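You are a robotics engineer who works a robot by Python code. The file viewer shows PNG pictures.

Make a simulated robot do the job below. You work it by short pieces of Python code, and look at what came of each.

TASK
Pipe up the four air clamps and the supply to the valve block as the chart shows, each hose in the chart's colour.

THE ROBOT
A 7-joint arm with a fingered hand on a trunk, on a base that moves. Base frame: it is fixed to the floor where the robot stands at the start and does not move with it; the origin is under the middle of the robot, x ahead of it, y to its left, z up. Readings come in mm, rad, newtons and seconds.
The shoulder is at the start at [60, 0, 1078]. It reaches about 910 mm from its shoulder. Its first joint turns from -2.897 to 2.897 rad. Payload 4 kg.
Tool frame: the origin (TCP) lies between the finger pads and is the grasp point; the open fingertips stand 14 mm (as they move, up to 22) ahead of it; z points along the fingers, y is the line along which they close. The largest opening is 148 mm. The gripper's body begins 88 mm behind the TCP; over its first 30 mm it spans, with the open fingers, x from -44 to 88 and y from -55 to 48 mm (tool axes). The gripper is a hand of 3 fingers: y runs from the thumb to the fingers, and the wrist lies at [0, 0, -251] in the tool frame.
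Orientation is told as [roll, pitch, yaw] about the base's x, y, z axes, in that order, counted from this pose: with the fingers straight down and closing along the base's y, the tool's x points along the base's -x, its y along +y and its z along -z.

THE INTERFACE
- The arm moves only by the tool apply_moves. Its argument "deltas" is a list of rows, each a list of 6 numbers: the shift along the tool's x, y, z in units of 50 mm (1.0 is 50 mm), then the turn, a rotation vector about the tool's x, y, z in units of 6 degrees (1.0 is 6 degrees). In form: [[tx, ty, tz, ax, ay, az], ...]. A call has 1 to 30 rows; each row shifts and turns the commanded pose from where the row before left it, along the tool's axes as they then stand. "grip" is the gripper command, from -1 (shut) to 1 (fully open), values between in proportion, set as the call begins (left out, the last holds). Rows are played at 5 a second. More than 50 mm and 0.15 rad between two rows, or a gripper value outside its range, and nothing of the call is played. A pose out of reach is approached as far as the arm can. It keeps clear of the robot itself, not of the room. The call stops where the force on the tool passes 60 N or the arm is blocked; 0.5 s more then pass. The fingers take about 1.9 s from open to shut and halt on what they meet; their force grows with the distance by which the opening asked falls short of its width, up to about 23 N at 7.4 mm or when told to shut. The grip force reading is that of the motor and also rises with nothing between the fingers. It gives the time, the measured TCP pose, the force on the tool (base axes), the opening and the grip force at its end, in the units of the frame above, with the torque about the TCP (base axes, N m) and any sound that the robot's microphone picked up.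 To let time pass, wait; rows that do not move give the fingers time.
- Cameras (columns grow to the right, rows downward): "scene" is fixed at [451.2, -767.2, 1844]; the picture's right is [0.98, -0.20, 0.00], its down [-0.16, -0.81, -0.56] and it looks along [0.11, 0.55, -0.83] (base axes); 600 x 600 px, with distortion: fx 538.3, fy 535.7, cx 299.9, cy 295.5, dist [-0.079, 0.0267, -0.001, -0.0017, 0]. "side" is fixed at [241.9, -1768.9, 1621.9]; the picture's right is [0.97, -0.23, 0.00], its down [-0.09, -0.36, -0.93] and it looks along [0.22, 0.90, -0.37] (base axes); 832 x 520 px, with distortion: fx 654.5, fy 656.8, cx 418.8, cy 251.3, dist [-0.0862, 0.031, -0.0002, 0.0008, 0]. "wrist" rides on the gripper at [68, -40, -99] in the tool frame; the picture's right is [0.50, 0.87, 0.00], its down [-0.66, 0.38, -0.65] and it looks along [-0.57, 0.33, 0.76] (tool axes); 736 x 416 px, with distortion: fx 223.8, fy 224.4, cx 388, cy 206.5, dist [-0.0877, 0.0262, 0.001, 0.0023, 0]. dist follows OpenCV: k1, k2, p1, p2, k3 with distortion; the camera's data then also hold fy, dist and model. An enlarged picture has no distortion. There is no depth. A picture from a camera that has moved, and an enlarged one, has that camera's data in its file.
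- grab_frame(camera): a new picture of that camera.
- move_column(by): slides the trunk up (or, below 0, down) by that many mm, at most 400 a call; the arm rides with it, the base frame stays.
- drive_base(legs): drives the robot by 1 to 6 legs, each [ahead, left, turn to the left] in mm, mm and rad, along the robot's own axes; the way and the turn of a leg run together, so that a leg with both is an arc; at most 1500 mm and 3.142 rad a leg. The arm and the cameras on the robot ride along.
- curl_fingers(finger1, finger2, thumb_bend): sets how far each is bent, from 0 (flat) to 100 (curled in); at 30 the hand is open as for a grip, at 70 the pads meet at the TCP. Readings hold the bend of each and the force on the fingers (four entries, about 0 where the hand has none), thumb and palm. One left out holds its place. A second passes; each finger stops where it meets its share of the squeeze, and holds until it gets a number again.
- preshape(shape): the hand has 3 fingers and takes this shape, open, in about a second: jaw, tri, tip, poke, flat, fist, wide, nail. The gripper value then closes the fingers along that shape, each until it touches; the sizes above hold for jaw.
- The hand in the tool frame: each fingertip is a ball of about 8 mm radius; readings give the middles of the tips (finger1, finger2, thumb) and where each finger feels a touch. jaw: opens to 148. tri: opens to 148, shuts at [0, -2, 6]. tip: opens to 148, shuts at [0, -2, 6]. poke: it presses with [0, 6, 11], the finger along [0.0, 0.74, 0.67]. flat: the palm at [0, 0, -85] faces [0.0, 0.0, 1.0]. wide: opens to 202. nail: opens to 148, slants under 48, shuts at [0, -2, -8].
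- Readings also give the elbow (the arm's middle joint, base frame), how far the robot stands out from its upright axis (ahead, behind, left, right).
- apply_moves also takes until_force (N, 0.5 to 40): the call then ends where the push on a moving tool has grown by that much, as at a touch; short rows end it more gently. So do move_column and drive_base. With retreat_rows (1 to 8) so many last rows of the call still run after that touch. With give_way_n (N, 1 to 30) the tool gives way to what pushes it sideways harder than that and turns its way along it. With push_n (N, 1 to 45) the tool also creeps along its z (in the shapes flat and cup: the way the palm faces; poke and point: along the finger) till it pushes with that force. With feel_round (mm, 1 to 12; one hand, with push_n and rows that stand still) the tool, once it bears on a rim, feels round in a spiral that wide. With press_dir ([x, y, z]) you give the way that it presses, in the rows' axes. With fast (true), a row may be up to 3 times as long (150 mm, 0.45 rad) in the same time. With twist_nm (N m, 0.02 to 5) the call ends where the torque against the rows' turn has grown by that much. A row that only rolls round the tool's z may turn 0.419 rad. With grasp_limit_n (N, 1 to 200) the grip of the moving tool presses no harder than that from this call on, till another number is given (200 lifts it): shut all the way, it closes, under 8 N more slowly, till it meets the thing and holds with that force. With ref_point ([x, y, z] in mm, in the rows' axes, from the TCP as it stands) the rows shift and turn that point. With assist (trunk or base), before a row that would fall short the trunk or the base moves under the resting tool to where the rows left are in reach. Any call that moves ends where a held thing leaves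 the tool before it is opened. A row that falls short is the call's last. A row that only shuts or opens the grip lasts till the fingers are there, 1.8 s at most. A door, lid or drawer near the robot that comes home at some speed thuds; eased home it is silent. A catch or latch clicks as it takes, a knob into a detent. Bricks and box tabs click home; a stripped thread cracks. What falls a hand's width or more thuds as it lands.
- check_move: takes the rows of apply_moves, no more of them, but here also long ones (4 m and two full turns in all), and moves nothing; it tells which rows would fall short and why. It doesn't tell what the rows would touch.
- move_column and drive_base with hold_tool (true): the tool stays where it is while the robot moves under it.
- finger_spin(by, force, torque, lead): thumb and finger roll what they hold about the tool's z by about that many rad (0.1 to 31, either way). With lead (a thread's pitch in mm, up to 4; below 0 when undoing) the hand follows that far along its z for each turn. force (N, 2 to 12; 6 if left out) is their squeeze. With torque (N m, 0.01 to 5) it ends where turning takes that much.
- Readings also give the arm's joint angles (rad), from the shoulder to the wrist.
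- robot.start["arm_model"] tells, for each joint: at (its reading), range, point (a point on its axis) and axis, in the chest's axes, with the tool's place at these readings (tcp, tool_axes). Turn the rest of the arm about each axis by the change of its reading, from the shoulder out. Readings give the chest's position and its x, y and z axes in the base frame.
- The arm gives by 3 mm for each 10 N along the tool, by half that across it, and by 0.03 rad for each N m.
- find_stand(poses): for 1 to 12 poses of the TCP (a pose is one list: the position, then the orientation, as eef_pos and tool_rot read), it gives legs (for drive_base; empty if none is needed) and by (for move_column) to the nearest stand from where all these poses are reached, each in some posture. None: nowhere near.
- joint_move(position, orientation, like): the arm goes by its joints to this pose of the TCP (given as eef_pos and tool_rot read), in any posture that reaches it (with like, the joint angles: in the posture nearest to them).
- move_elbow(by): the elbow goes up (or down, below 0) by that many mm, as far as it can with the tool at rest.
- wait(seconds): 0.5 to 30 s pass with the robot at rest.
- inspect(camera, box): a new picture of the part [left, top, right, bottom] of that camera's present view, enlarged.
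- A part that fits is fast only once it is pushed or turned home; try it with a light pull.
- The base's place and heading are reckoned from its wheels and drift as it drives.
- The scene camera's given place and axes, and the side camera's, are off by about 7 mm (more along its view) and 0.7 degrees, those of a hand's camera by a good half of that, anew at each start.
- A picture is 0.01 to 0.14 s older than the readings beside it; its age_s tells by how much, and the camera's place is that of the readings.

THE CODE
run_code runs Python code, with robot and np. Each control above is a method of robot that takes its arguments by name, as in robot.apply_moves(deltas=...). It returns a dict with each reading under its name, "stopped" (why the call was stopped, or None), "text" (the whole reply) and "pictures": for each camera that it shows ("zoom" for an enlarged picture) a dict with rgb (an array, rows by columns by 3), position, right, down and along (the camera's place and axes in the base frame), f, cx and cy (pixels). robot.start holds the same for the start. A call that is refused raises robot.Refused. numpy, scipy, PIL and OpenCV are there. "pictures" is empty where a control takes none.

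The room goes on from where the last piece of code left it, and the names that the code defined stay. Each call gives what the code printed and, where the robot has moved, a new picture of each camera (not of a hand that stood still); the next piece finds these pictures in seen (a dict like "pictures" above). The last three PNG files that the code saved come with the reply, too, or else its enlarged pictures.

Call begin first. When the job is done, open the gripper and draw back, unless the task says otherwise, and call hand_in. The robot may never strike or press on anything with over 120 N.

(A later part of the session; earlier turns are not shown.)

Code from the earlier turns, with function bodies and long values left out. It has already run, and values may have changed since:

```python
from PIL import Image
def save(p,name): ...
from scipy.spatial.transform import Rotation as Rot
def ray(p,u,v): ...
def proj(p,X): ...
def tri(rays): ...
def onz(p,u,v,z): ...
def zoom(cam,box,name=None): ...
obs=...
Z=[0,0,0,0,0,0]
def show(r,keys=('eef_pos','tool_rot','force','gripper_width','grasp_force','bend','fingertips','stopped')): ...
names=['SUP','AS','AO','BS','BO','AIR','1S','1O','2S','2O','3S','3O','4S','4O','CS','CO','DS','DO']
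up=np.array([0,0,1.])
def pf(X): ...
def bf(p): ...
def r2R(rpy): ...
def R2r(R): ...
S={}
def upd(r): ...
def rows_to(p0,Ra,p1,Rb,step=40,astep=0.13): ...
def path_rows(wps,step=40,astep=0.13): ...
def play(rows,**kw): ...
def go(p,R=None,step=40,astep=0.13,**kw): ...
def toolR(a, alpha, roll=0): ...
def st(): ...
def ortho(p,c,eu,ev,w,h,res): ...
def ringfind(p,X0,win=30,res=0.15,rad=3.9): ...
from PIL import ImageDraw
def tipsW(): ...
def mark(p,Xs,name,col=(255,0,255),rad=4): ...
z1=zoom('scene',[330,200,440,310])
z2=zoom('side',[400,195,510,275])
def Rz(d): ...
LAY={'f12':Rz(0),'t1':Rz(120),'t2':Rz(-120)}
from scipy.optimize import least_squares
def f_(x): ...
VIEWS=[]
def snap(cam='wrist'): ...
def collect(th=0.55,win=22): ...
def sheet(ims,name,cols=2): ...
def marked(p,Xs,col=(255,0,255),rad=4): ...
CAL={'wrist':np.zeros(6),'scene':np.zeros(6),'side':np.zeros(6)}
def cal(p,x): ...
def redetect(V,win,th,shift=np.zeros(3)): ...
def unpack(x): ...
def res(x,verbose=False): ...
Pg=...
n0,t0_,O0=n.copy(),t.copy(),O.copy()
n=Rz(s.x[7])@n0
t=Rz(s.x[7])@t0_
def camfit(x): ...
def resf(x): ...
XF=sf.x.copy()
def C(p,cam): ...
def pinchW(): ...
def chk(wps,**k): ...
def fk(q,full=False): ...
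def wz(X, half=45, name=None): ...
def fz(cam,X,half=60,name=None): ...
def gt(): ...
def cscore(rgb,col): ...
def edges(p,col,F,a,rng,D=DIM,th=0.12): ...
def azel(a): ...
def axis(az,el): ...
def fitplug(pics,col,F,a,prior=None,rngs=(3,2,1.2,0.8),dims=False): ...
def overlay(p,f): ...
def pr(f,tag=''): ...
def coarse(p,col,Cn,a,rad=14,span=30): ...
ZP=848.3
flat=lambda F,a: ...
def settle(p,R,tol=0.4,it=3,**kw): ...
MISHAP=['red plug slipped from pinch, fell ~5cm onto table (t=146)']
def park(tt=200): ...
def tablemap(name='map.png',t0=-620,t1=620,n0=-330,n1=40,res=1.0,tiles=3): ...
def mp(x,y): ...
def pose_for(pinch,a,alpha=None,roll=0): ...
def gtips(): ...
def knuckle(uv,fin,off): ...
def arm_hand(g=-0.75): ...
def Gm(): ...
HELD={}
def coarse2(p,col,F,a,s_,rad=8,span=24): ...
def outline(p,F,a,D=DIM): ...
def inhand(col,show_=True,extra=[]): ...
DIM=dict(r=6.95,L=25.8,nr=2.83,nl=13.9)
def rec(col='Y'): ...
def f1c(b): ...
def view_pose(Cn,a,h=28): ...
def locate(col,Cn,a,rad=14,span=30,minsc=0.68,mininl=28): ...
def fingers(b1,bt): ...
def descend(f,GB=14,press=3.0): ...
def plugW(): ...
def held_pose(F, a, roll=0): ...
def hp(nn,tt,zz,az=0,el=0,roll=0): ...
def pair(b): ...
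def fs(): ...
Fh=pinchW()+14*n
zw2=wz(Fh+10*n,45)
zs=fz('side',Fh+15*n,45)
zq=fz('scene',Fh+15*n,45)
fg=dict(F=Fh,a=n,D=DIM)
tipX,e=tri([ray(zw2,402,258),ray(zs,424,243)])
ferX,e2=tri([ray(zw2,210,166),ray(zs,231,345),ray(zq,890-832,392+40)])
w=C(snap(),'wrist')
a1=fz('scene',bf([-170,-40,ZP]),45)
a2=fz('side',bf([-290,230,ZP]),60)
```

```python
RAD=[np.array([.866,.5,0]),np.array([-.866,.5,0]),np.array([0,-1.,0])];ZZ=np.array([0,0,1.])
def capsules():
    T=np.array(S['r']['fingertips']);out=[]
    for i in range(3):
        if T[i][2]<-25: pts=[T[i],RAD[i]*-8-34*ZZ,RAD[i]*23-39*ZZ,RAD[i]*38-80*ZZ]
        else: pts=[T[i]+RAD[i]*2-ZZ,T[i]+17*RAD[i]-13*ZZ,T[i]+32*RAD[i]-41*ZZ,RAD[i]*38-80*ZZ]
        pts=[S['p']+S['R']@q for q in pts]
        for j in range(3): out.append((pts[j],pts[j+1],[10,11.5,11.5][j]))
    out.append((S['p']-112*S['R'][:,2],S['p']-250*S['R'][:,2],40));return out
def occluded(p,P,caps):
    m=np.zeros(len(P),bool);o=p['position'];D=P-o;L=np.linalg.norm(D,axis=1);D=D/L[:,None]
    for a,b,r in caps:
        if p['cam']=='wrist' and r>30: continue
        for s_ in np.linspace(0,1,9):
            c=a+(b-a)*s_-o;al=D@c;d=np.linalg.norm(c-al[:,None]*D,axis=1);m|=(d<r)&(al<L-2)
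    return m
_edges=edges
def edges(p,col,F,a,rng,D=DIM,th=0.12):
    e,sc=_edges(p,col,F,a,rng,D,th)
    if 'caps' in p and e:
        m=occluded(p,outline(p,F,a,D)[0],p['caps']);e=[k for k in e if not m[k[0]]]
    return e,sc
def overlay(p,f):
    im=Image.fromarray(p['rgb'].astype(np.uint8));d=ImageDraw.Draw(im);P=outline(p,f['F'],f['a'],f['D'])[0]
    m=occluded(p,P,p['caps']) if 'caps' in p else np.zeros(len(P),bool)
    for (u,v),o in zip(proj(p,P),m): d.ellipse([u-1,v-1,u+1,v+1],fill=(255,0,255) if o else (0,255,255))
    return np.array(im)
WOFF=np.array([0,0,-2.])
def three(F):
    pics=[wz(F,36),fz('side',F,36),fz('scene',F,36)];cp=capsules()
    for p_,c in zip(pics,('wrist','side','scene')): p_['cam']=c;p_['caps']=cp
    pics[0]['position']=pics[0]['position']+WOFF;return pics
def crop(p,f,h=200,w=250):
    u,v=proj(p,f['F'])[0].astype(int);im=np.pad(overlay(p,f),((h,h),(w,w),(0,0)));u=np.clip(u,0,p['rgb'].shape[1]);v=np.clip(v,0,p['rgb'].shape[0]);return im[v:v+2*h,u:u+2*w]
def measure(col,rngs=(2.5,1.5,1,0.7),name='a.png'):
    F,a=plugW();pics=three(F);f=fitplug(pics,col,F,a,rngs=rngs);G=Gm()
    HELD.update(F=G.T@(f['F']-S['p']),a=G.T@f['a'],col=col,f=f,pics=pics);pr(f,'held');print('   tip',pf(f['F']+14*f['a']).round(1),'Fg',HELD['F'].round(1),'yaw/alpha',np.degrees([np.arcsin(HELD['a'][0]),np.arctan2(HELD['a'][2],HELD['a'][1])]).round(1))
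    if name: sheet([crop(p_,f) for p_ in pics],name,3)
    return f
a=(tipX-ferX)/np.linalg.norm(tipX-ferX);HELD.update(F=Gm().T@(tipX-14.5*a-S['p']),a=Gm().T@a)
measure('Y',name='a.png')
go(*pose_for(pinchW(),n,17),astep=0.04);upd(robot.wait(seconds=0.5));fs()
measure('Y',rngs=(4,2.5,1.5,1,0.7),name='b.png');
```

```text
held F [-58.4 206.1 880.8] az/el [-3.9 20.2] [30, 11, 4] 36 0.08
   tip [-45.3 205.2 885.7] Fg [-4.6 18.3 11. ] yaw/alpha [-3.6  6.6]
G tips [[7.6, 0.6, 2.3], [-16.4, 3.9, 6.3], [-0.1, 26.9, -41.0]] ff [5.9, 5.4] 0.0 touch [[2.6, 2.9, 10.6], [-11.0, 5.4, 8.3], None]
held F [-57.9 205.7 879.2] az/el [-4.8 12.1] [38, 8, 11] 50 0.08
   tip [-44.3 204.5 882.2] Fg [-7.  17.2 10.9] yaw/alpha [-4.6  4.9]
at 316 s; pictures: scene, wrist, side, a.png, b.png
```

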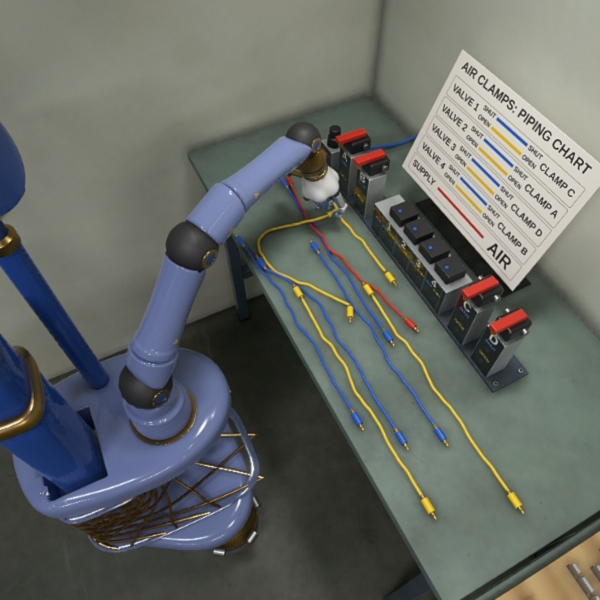

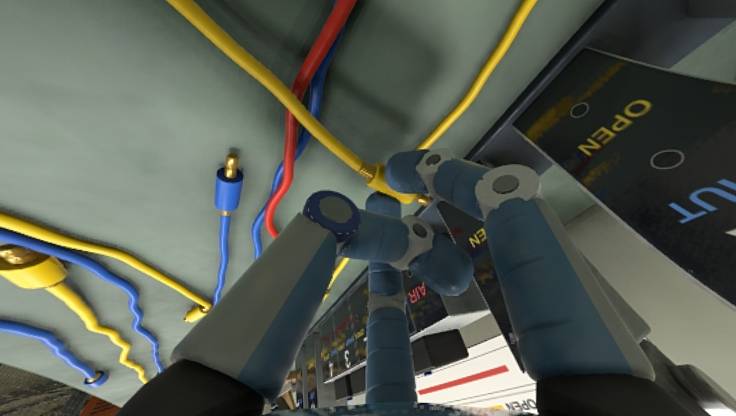

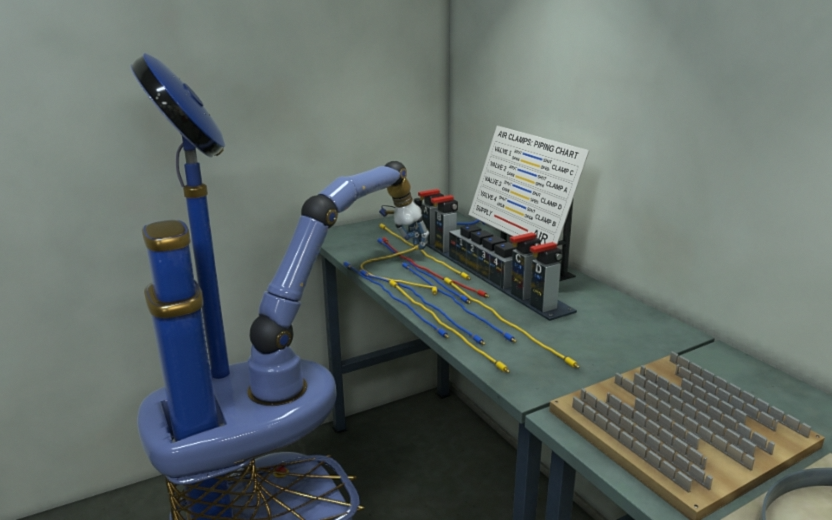

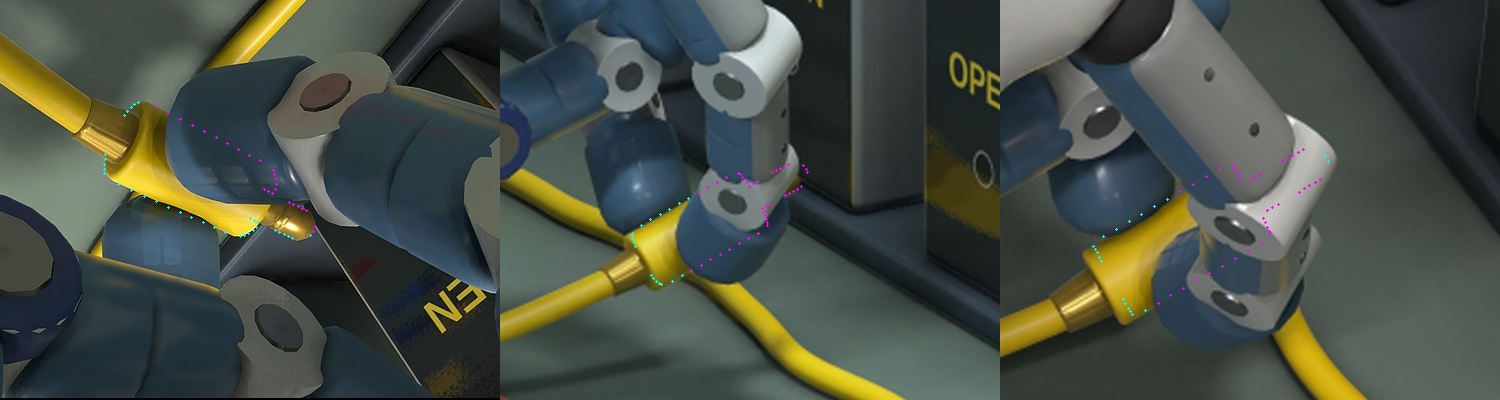

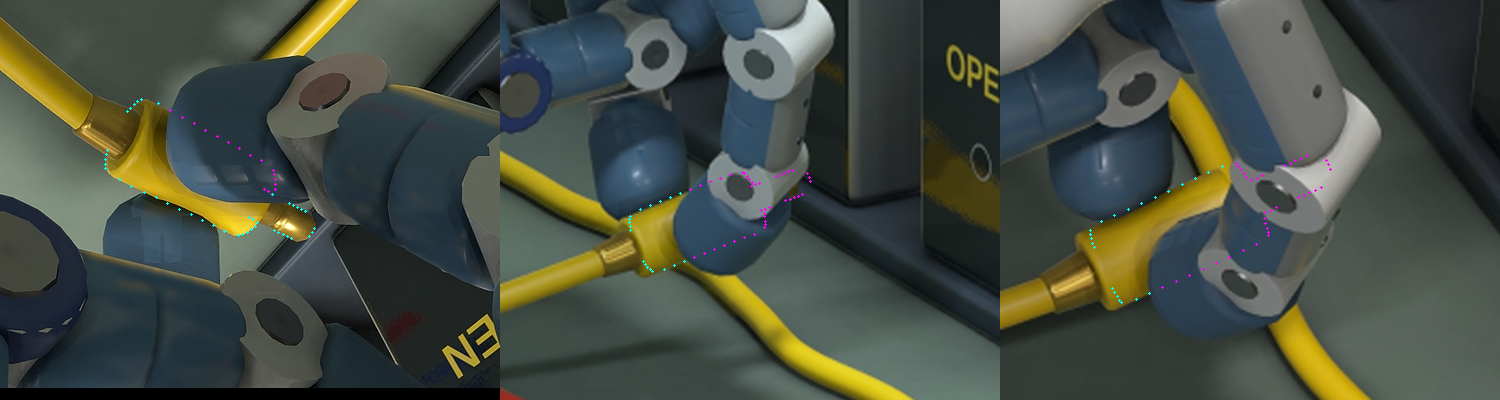

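```python
def tipW(): F,a=plugW();return F+14*a
def shift(d,**kw): return play(path_rows([(S['p']+d,None)],step=kw.pop('step',10))+kw.pop('tail',[Z]),**kw)
def turn(rv,about,**kw):
    Q=Rot.from_rotvec(rv).as_matrix();return play(path_rows([(about+Q@(S['p']-about),Q@S['R'])],step=8,astep=0.04)+[Z],**kw)
turn(up*np.radians(4.5)-t*np.radians(3),tipW())
shift(Pg['BO']-9*n-tipW());upd(robot.wait(seconds=0.5));st()
def ringoff(ports=None):
    # shift of the wrist camera that makes the rings it sees fall on their known places
    w=C(snap(),'wrist');w['cam']='wrist';ob=[];cp=capsules()
    for k in ports or names:
        d=Pg[k]-w['position'];u,v=proj(w,Pg[k])[0]
        if np.linalg.norm(d)>200 or d@w['along']<25 or not(10<u<726 and 8<v<408) or occluded(w,Pg[k][None],cp)[0]: continue
        Xr,uv,sc_=ringfind(w,Pg[k],22,rad=4.0)
        if sc_>0.6: ob.append((k,uv,pf(Xr)-pf(Pg[k])))
    if not ob: return np.zeros(3),ob
    def rs(x):
        q=dict(w);q['position']=w['position']+x;return np.concatenate([(proj(q,Pg[k])[0]-uv)*np.linalg.norm(Pg[k]-w['position'])/224/0.3 for k,uv,_ in ob]+[x/1.5])
    return least_squares(rs,np.zeros(3)).x,ob
WOFF,ob=ringoff();print((WOFF@np.stack([n,t,up],1)).round(1),[(k,e.round(1)) for k,_,e in ob])
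measure('Y',rngs=(4,2.5,1.5,1,0.7));print(pf(Pg['BO']))
```

```text
pf [-41.7 210.1 879. ] rot [0.345, -0.003, -1.207] F [-0.3, -0.05, -0.35] q [-0.34  0.58  0.11  0.98 -0.18  1.27  0.35] elb [-425.   79. 1069.] bend [72.0, 66.0, 100.0] ff [5.9, 5.4, 0.0, 0.1, 0.0, 0.0] t 318.6 
[-1.4  0.4 -1.7] [('AS', array([-0. , -0.8,  2.1])), ('AO', array([-0. , -0.8,  2.7]))]
held F [-24.  217.6 859.3] az/el [ 34.9 -15.7] [0, 13, 5] 13 0.14
   tip [-12.9 225.3 855.5] Fg [ 6.2 10.5 24.7] yaw/alpha [29.3 37.7]
[  0.         205.09694326 877.55018092]
at 319 s; pictures: scene, wrist, side, a.png
```

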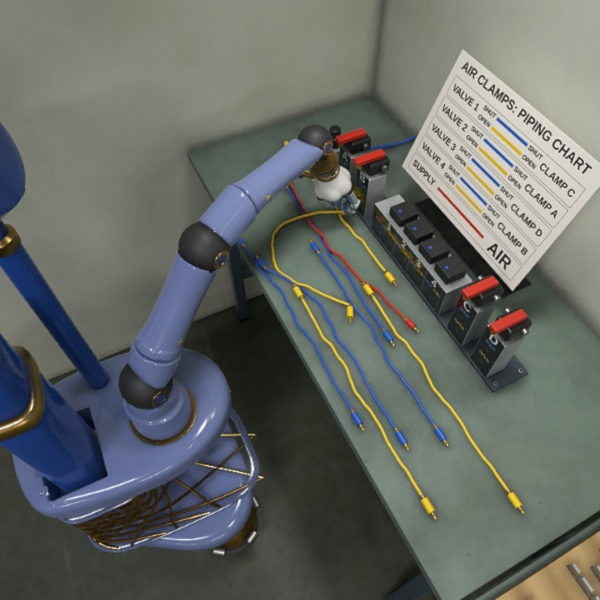

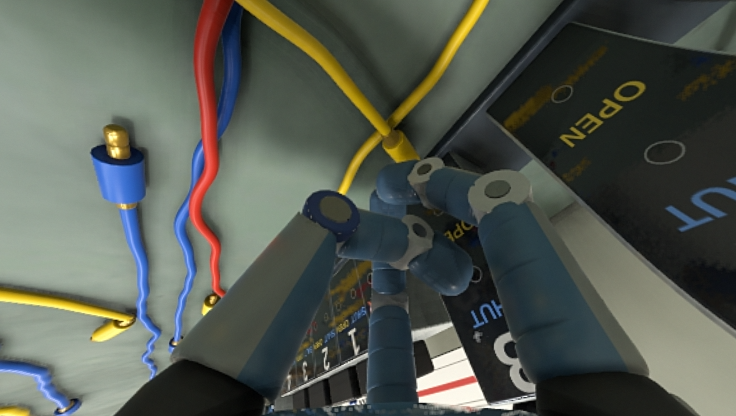

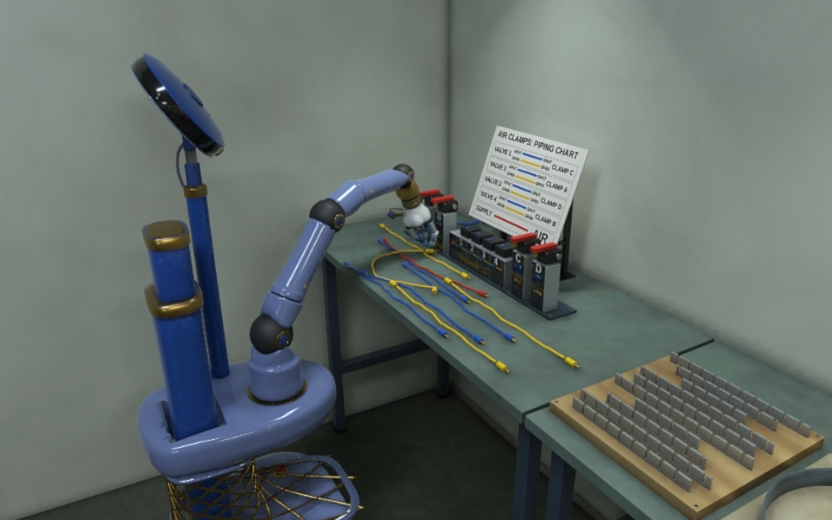

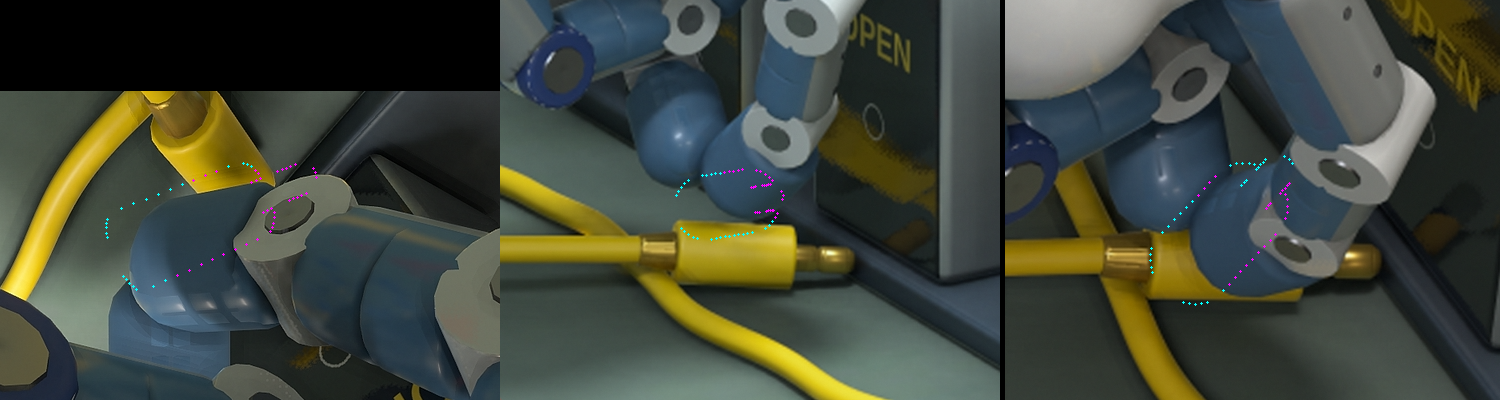

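```python
MISHAP.append('yellow plug slipped from trial pinches several times, 1-3 cm onto table (t=200-320)')
shift(-25*n+10*up);pair(58)
L1=LAY['t1'];AL=30;PIN=np.array([0,7,-8.])
go(S['p']-60*n+70*up);go(*pose_for(bf([-170,230,1000]),n));st()
upd(robot.curl_fingers(thumb_bend=55));upd(robot.curl_fingers(thumb_bend=55))
upd(robot.preshape(shape='nail'));upd(robot.apply_moves(deltas=[Z]*3,grip=-0.62));print(S['r']['gripper_width'],S['r']['shape']);fs()
upd(robot.curl_fingers(finger2=100));upd(robot.curl_fingers(finger2=100));print(S['r']['shape']);fs()
a1=fz('side',S['p'],55);a2=wz(S['p'],45)
e=[0,0,0.002,0,0,0]
for i in range(4):
    upd(robot.apply_moves(deltas=[e],grip=-0.9));print(S['r']['time'],S['r']['shape'],end=' ');fs()
sheet([a1['rgb'],a2['rgb']],'a.png')
```

```text
pf [-173.7  229.8  989. ] rot [-0.28, 0.443, 2.839] F [-0.1, -0.8, 0.2] q [-0.66  0.12 -0.04  1.35 -0.29  1.24  2.72] elb [-561.   52. 1139.] bend [57.0, 57.0, 100.0] ff [0.0, 0.1, 0.1, 0.1, 0.0, 0.0] t 326.5 
28.7 nail
G tips [[-19.0, 11.9, -7.8], [-0.0, -21.7, -8.0], [19.6, 10.3, -7.5]] ff [0.0, 0.0] 0.0 touch None
fingers
G tips [[-19.0, 11.9, -7.8], [-0.7, 20.3, -45.8], [19.6, 10.3, -7.5]] ff [0.0, 0.0] 0.0 touch None
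335.7 nail G tips [[-11.7, 6.6, -7.5], [0.3, -10.1, -7.7], [10.3, 5.4, -8.1]] ff [0.0, 0.0] 0.0 touch None
336.1 nail G tips [[-10.0, 5.1, -8.2], [0.1, -11.7, -8.5], [10.3, 5.4, -8.1]] ff [0.1, 0.0] 0.0 touch None
336.4 nail G tips [[-10.0, 5.1, -8.2], [0.1, -11.7, -8.5], [10.3, 5.4, -8.1]] ff [0.0, 0.0] 0.0 touch None
336.7 nail G tips [[-10.0, 5.1, -8.2], [0.1, -11.7, -8.5], [10.3, 5.4, -8.1]] ff [0.0, 0.1] 0.0 touch None
at 337 s; pictures: scene, wrist, side, a.png
```

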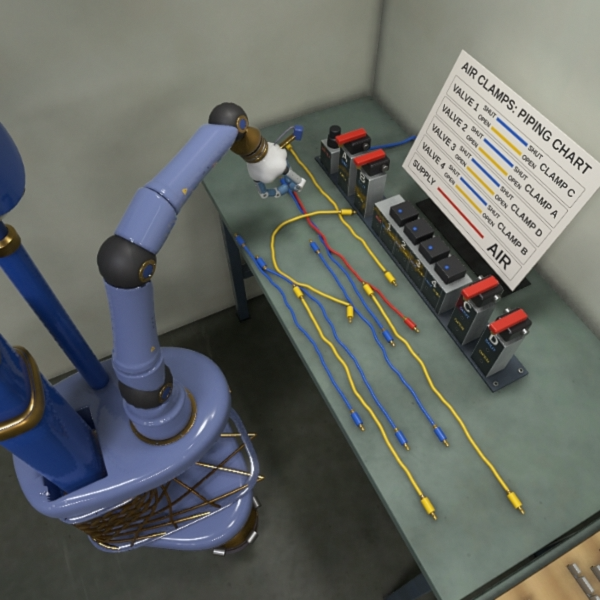

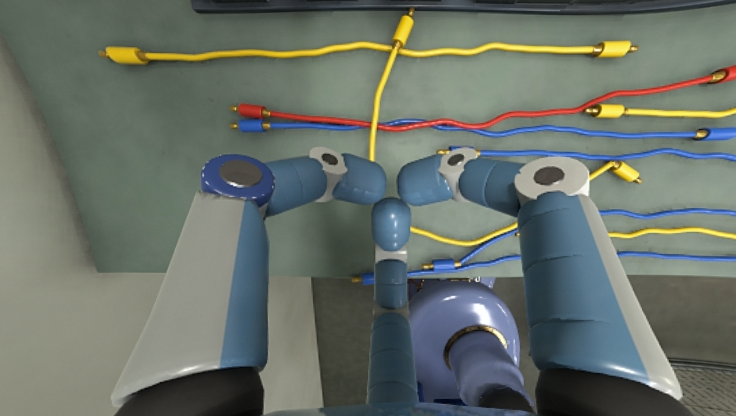

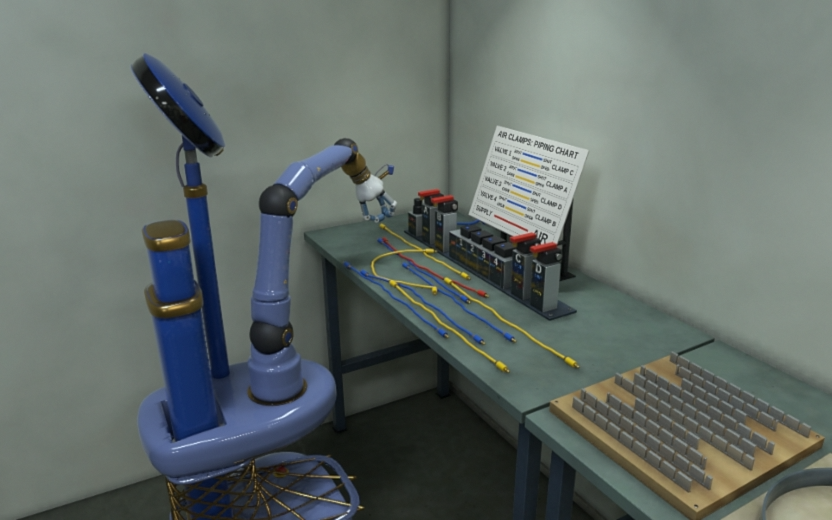

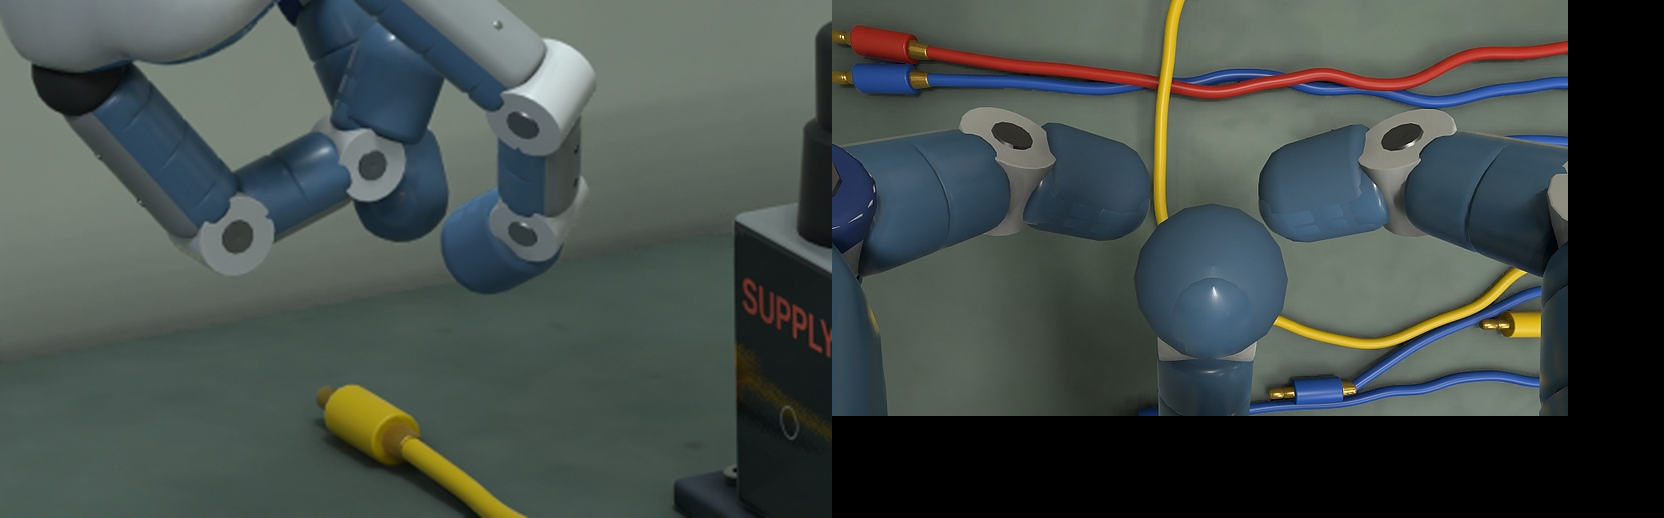

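```python
def f2c(b): return upd(robot.curl_fingers(finger2=b))
def prep(g=-0.68):
    upd(robot.apply_moves(deltas=[Z]*2,grip=g));f2c(100);f2c(100)
for rows_,kw in [([[0,0,0.02,0,0,0]],{}),([[0,0,-0.06,0,0,0]],{}),([[0,0,0.02,0,0,0]],dict(grasp_limit_n=5))]:
    prep();t0=S['r']['time'];fs()
    upd(robot.apply_moves(deltas=rows_,grip=-0.9,**kw));print(round(S['r']['time']-t0,1),end=' ');fs()
    f2c(100);print(round(S['r']['time']-t0,1),end=' ');fs()
upd(robot.apply_moves(deltas=[Z],grasp_limit_n=200));
```

```text
G tips [[-16.8, 9.6, -7.9], [-0.0, 20.9, -44.5], [17.2, 10.0, -7.9]] ff [0.0, 0.1] 0.0 touch None
0.9 G tips [[-9.9, 6.7, -7.9], [-0.9, -12.0, -8.9], [10.7, 6.4, -7.6]] ff [0.1, 0.0] 0.0 touch None
2.2 G tips [[-9.5, 5.9, -6.7], [-0.5, 14.7, -33.8], [10.7, 6.4, -7.6]] ff [0.0, 0.0] 0.0 touch None
G tips [[-16.2, 9.7, -8.9], [-0.6, 20.9, -44.4], [17.7, 9.9, -7.8]] ff [0.0, 0.0] 0.0 touch None
0.7 G tips [[-11.6, 7.6, -8.8], [0.2, -10.2, -9.4], [11.6, 6.6, -8.0]] ff [0.0, 0.1] 0.1 touch None
2.0 G tips [[-10.6, 5.1, -7.9], [-0.1, 18.9, -38.0], [10.4, 6.4, -8.0]] ff [0.0, 0.0] 0.0 touch None
G tips [[-17.5, 9.7, -7.6], [0.7, 21.3, -44.3], [17.5, 10.7, -7.5]] ff [0.0, 0.0] 0.1 touch None
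0.9 G tips [[-11.3, 6.9, -8.0], [-0.3, -12.2, -8.1], [10.2, 5.8, -8.0]] ff [0.1, 0.1] 0.1 touch None
2.2 G tips [[-11.3, 6.9, -8.0], [0.5, -4.8, -12.2], [10.2, 5.8, -8.0]] ff [0.0, 0.1] 0.0 touch None
at 354 s; pictures: scene, wrist, side
```

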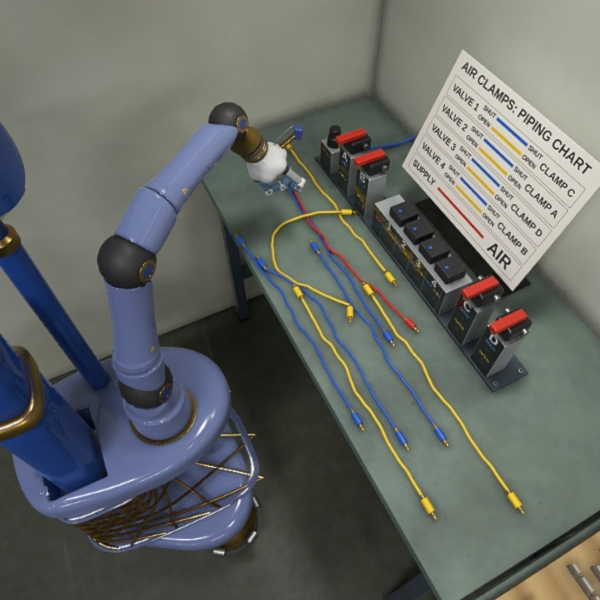

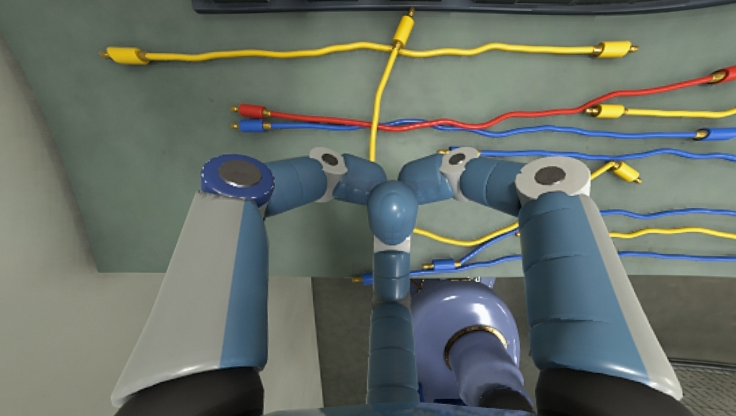

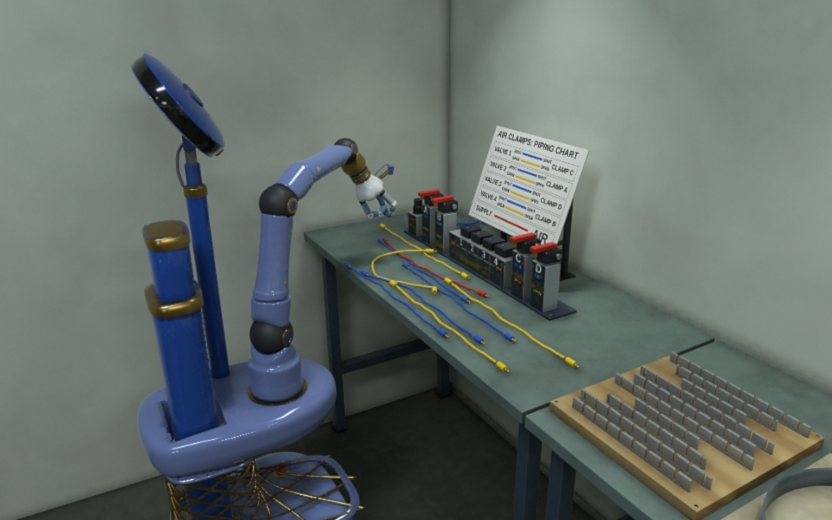

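```python
upd(robot.curl_fingers(finger1=55,thumb_bend=50));f2c(55);f2c(55)
upd(robot.preshape(shape='jaw'));upd(robot.apply_moves(deltas=[Z]*2,grip=-0.2))
for i in range(2): upd(robot.curl_fingers(thumb_bend=100))
pair(63);fs()
L1=np.eye(3);AL=35;PIN=np.array([0,5,5.5])
def park(tt=380,nn=-420):
    play(path_rows([(S['p']*[1,1,0]+up*max(S['p'][2],960),None),pose_for(bf([nn,tt,1080]),axis(0.6,0),20)]))
park();st();tablemap();
```

```text
G tips [[-18.9, 11.0, 5.7], [1.0, -20.7, 6.0], [-25.0, -14.4, -38.6]] ff [0.1, 0.0] 0.1 touch None
pf [-425.8  377.3 1081.6] rot [0.349, -0.006, -0.686] F [0.2, -0.1, -0.4] q [-0.96  0.12  0.31  0.98 -0.25  1.76  0.56] elb [-591.   76. 1140.] bend [63.0, 63.0, 100.0] ff [0.0, 0.1, 0.1, 0.0, 0.0, 0.0] t 368.5
at 368 s; pictures: scene, wrist, side, map.png
```

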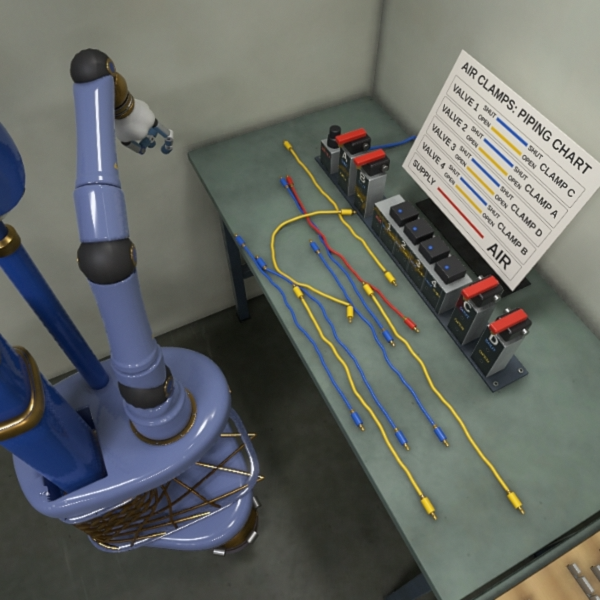

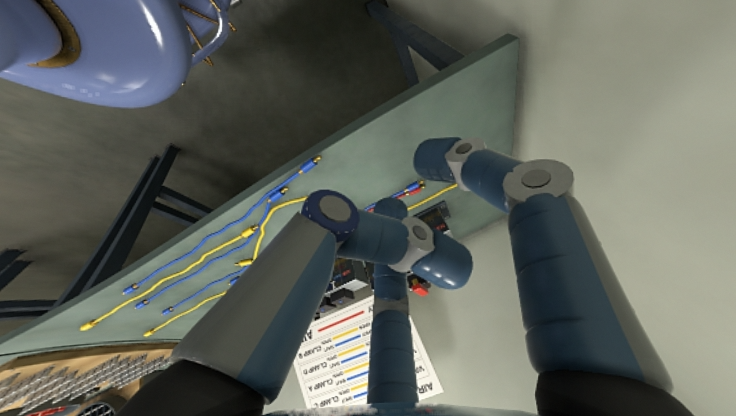

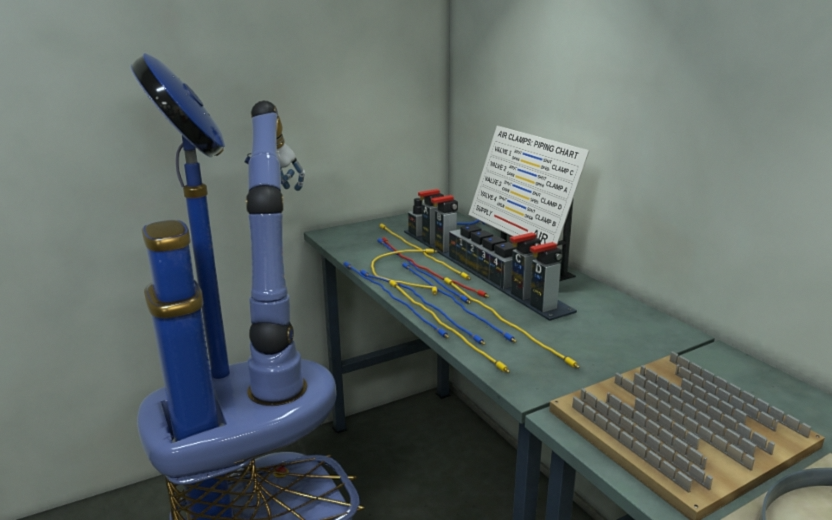

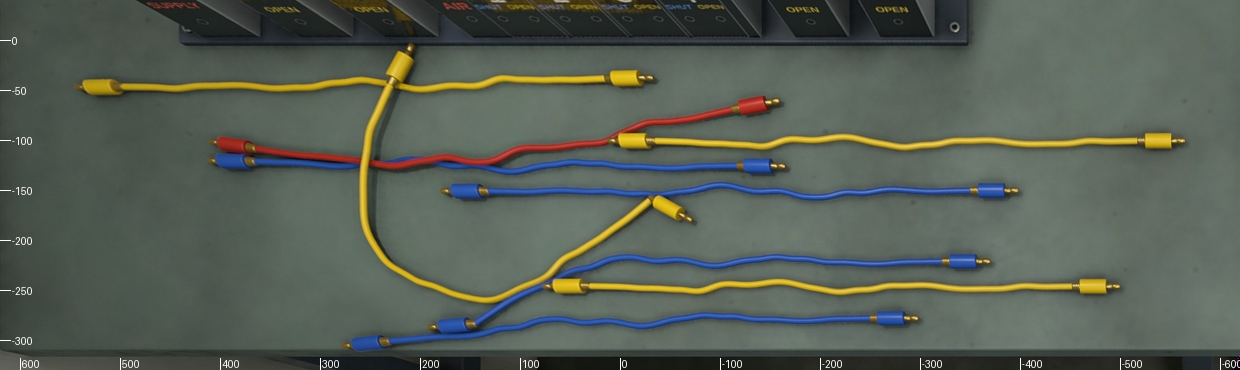

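```python
def collect2():
    upd(robot.wait(seconds=0.5));V=dict(w=snap(),p=S['p'].copy(),R=S['R'].copy(),q=S['r']['joint angles']);redetect(V,24,0.6);VIEWS.append(V);print(len(VIEWS)-1,pf(S['p']).round(0),list(V['ob']))
play(path_rows([pose_for(bf([-200,350,980]),n)]))
for nn,tt,zz,al,ro in [(-70,330,900,35,0),(-70,250,925,35,-15),(-60,160,900,35,0),(-60,80,900,35,-15),(-60,10,900,35,0),(-60,-60,900,35,-20),(-60,-140,900,35,0),(-70,-240,900,35,0),(-70,-330,925,35,-15),(-90,-250,930,45,10),(-90,-40,930,45,10),(-90,180,930,45,10)]:
    r=go(*pose_for(bf([nn,tt,zz]),n,al,ro))
    if r['stopped']: break
    collect2()
st()
x0=np.concatenate([CAL['wrist'],[0,0]]+[pf(Pg[k])[1:] for k in names])
def res(x,verbose=False):
    P=unpack(x);out=[];tt=x[8::2];zz=x[9::2]
    for V in VIEWS:
        if not V['ob']: continue
        w=cal(V['w'],x[:6]);ks=list(V['ob']);Q=np.array([P[k] for k in ks]);e=(proj(w,Q)-np.array([V['ob'][k] for k in ks]))*np.linalg.norm(Q-w['position'],axis=1)[:,None]/224
        m=e.mean(0);out.append((e-m).ravel()/0.25);out.append(m/0.6)
        if verbose: print(len(ks),m.round(1),e.std(0).round(2),end=' | ')
    out.append((x[8:]-x0[8:])*0.05);out.append((np.diff(tt[5:14])+30)/0.1);out.append(np.diff(zz[5:14])/0.1)
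    for i in (1,3,14,16): out.append([(tt[i]-tt[i+1])/0.1,(zz[i]-zz[i+1]-45)/0.3,(zz[i+1]-zz[2])/0.3])
    return np.concatenate(out)
s2=least_squares(res,x0,loss='soft_l1',f_scale=1.5);res(s2.x,True);print('\n',x0[:6].round(1),s2.x[:8].round(2))
Pn=unpack(s2.x)
for k in names: print(k,pf(Pn[k]).round(1),(pf(Pn[k])-pf(Pg[k])).round(1),sum(k in V['ob'] for V in VIEWS),end='; ')
```

```text
10 [-77. 329. 902.] ['SUP', 'AO']
11 [-76. 251. 929.] ['AS', 'AO', 'BS', 'BO']
12 [-65. 158. 900.] ['BO', 'AIR']
13 [-69.  83. 904.] ['AIR', '2S']
14 [-67.   8. 900.] ['1S', '1O', '3S']
15 [-67. -59. 900.] ['1O', '2S', '2O', '4S']
16 [ -69. -138.  904.] ['3S', '3O', '4S']
17 [ -75. -241.  901.] ['CO', 'DO']
18 [ -79. -330.  926.] ['DS', 'DO']
19 [ -98. -251.  929.] ['CS', 'CO', 'DS', 'DO']
20 [-97. -37. 932.] ['1O', '2S', '2O', '3S', '3O', '4S']
21 [-98. 179. 931.] ['AS', 'BO', 'AIR']
pf [-98.3 179.1 931.3] rot [0.783, 0.178, -1.285] F [0.11, 0.1, 0.08] q [ 0.03  0.06  0.45  1.74 -0.33  0.59  0.67] elb [-574.   21. 1143.] bend [63.0, 63.0, 100.0] ff [0.0, 0.0, 0.1, 0.1, 0.0, 0.0] t 389.7 
13 [ 0.4 -0. ] [0.27 0.25] | 11 [-0.6 -0.2] [0.79 0.13] | 5 [-0.5 -2.1] [0.25 0.17] | 2 [0.2 0.1] [0.02 0.01] | 3 [0.1 0.2] [0.05 0.13] | 5 [ 1.2 -0.7] [0.19 0.12] | 3 [1.5 1.5] [0.26 0.09] | 7 [1.1 0.2] [0.26 0.32] | 3 [-0.2 -0.2] [0.06 0.01] | 3 [-0.7  1. ] [0.06 0.07] | 2 [-0.3  0.2] [0.32 0.03] | 4 [0.2 0.9] [0.15 0.18] | 2 [-0.9 -0.2] [0.02 0.1 ] | 2 [-1.2  0.7] [0.15 0.02] | 3 [-0.5 -1. ] [0.03 0.32] | 4 [-0.5 -0.1] [0.05 0.09] | 3 [-0.2 -0.2] [0.21 0.19] | 2 [-0.8  0.7] [0.02 0.16] | 2 [ 0.6 -0.3] [0.03 0.08] | 4 [1.  0.1] [0.14 0.19] | 6 [-0.3  0.4] [0.39 0.46] | 3 [ 1.1 -0. ] [0.24 0.49] | 
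 [-1.9  5.8 14.6 -3.3  5.6 -6.2] [-2.34  5.15 12.69 -4.93  6.1  -4.31  0.58 -0.1 ]
SUP [  1.3 385.8 878.6] [1.3 0.4 3.2] 2; AS [  1.1 290.8 924. ] [1.1 0.7 1.2] 5; AO [  1.1 290.9 878.8] [1.1 0.7 1. ] 5; BS [9.000e-01 2.056e+02 9.238e+02] [0.9 0.3 1.6] 4; BO [  0.9 205.6 878.9] [0.9 0.5 1.3] 7; AIR [8.000e-01 1.203e+02 8.839e+02] [0.8 0.6 1. ] 6; 1S [7.000e-01 9.020e+01 8.841e+02] [0.7 0.3 1. ] 3; 1O [7.000e-01 6.020e+01 8.841e+02] [0.7 0.5 1.5] 6; 2S [6.000e-01 3.020e+01 8.841e+02] [0.6 0.4 1.4] 6; 2O [6.000e-01 1.000e-01 8.841e+02] [0.6 0.1 1.2] 6; 3S [ 5.000e-01 -2.990e+01  8.842e+02] [0.5 0.1 1.1] 6; 3O [ 5.000e-01 -5.980e+01  8.841e+02] [ 0.5 -0.1  1. ] 6; 4S [ 4.00e-01 -8.97e+01  8.84e+02] [ 0.4 -0.5  1.3] 7; 4O [ 4.000e-01 -1.197e+02  8.840e+02] [ 0.4 -0.4  1.3] 5; CS [ 2.000e-01 -2.044e+02  9.235e+02] [ 0.2 -0.8  1.4] 4; CO [ 2.000e-01 -2.045e+02  8.787e+02] [ 0.2 -0.8  1.3] 5; DS [ 1.000e-01 -2.896e+02  9.239e+02] [ 0.1 -0.8  1.3] 3; DO [ 1.000e-01 -2.896e+02  8.789e+02] [ 0.1 -1.1  1.3] 6;
at 390 s; pictures: scene, wrist, side
```

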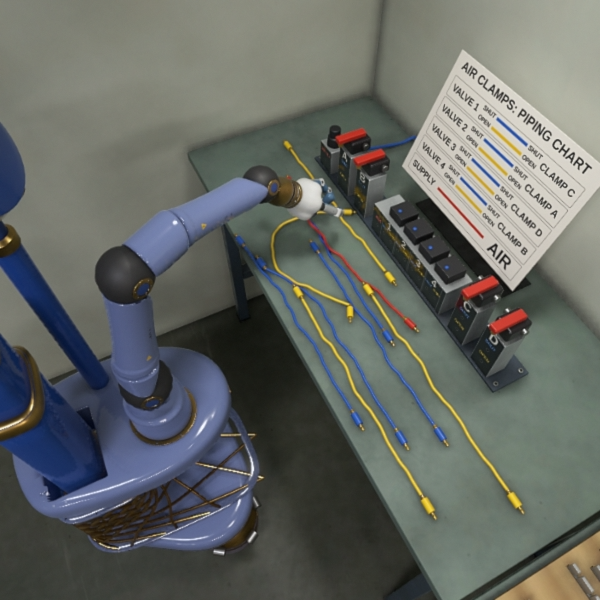

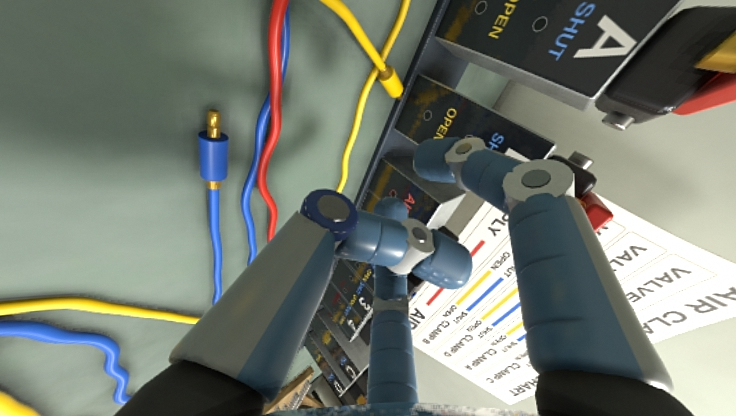

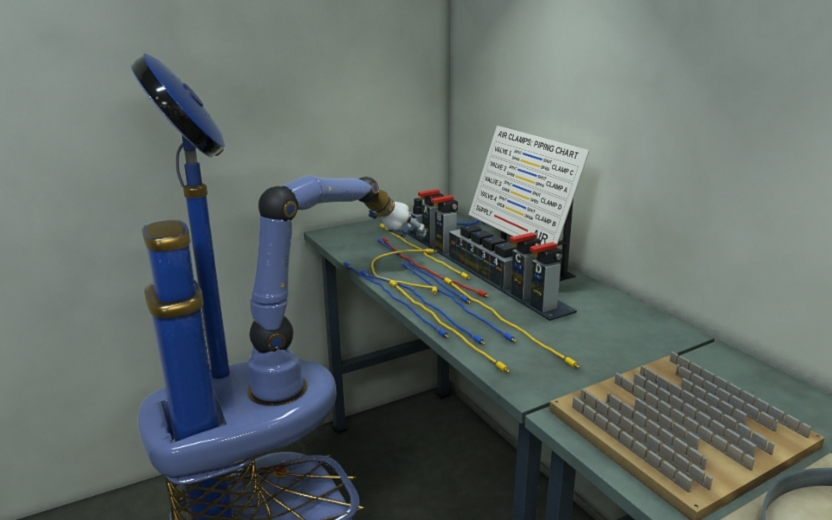

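```python
CAL['wrist']=s2.x[:6].copy();Pg=Pn
n=Rz(s2.x[7])@n;t=Rz(s2.x[7])@t;O=Pg['2O']*[1,1,0]
park()
FOB=[];raw={}
for cam in ('side','scene'):
    p0=C(robot.start['pictures'][cam],cam)
    for grp in (['SUP','AS','AO'],['BS','BO','AIR','1S'],['1O','2S','2O','3S','3O'],['4S','4O','CS','CO'],['DS','DO']):
        uv=proj(p0,[Pg[k] for k in grp]);c=uv.mean(0);H_,W_=p0['rgb'].shape[:2];h=H_/12;wd=W_/12
        zr=zoom(cam,[c[0]-wd,c[1]-h,c[0]+wd,c[1]+h]);z=C(zr,cam)
        for k in grp:
            Xr,uv,sc_=ringfind(z,Pg[k],22,rad=4.0)
            if sc_>0.6: FOB.append((cam,zr,k,uv))
print(len(FOB))
def Cx(p,cam,x):
    q=cal(p,x[:6] if cam=='side' else x[6:12]);D=Rz(x[12]);q['position']=D@(q['position']-O)+O+[x[13],x[14],0]
    for a in ('right','down','along'): q[a]=D@q[a]
    return q
TAB=[(obs[k][0],obs[k][1]) for k in ['redtip','redbody','ytip','ybody']]
def resf(x,v=False):
    out=[]
    for cam,zr,k,uv in FOB:
        q=Cx(zr,cam,x);out.append((proj(q,Pg[k])[0]-uv)*np.linalg.norm(Pg[k]-q['position'])/q['f']/0.2)
    if v: print('rms mm',np.sqrt(np.mean(np.concatenate(out)**2))*0.2,np.abs(np.concatenate(out)).max()*0.2)
    for a,b in TAB:
        X,e=tri([ray(Cx(a[0],'side',x),*a[1:]),ray(Cx(b[0],'scene',x),*b[1:])]);out.append([e[0]/0.6,(X[2]-ZP)/1.0])
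        if v: print(pf(X).round(1),np.round(e[0],1))
    X,e=tri([ray(Cx(z1,'scene',x),428,452),ray(Cx(z2,'side',x),544,371)]);out.append((X-(O0+n0*-68.78+t0_*-63.57+up*957.1))/2)
    out.append(x[:12]/np.array([7,7,15,9,9,9]*2));out.append(x[12:]/[1.5,30,30]);return np.concatenate(out)
sf=least_squares(resf,XF,loss='soft_l1');resf(sf.x,True);XF=sf.x.copy();print(XF.round(1))
def C(p,cam):
    q=cal(p,CAL['wrist']) if cam=='wrist' else Cx(p,cam,XF);q['cam']=cam;return q
```

```text
36
rms mm 0.12462852536906609 0.2893434733757062
[ -58.7 -297.9  847.4] 0.4
[ -61.7 -271.9  848.9] 0.8
[-38.3 -35.8 847.7] 0.6
[-38.9  -8.9 848.5] 0.5
[ -1.    8.    7.5   6.7   1.7   7.6   0.2  -0.3   5.   11.5  -8.2  -6.8
   0.8 -14.7   9.2]
at 392 s; pictures: scene, wrist, side, 539_zoom.png, 540_zoom.png, 541_zoom.png
```

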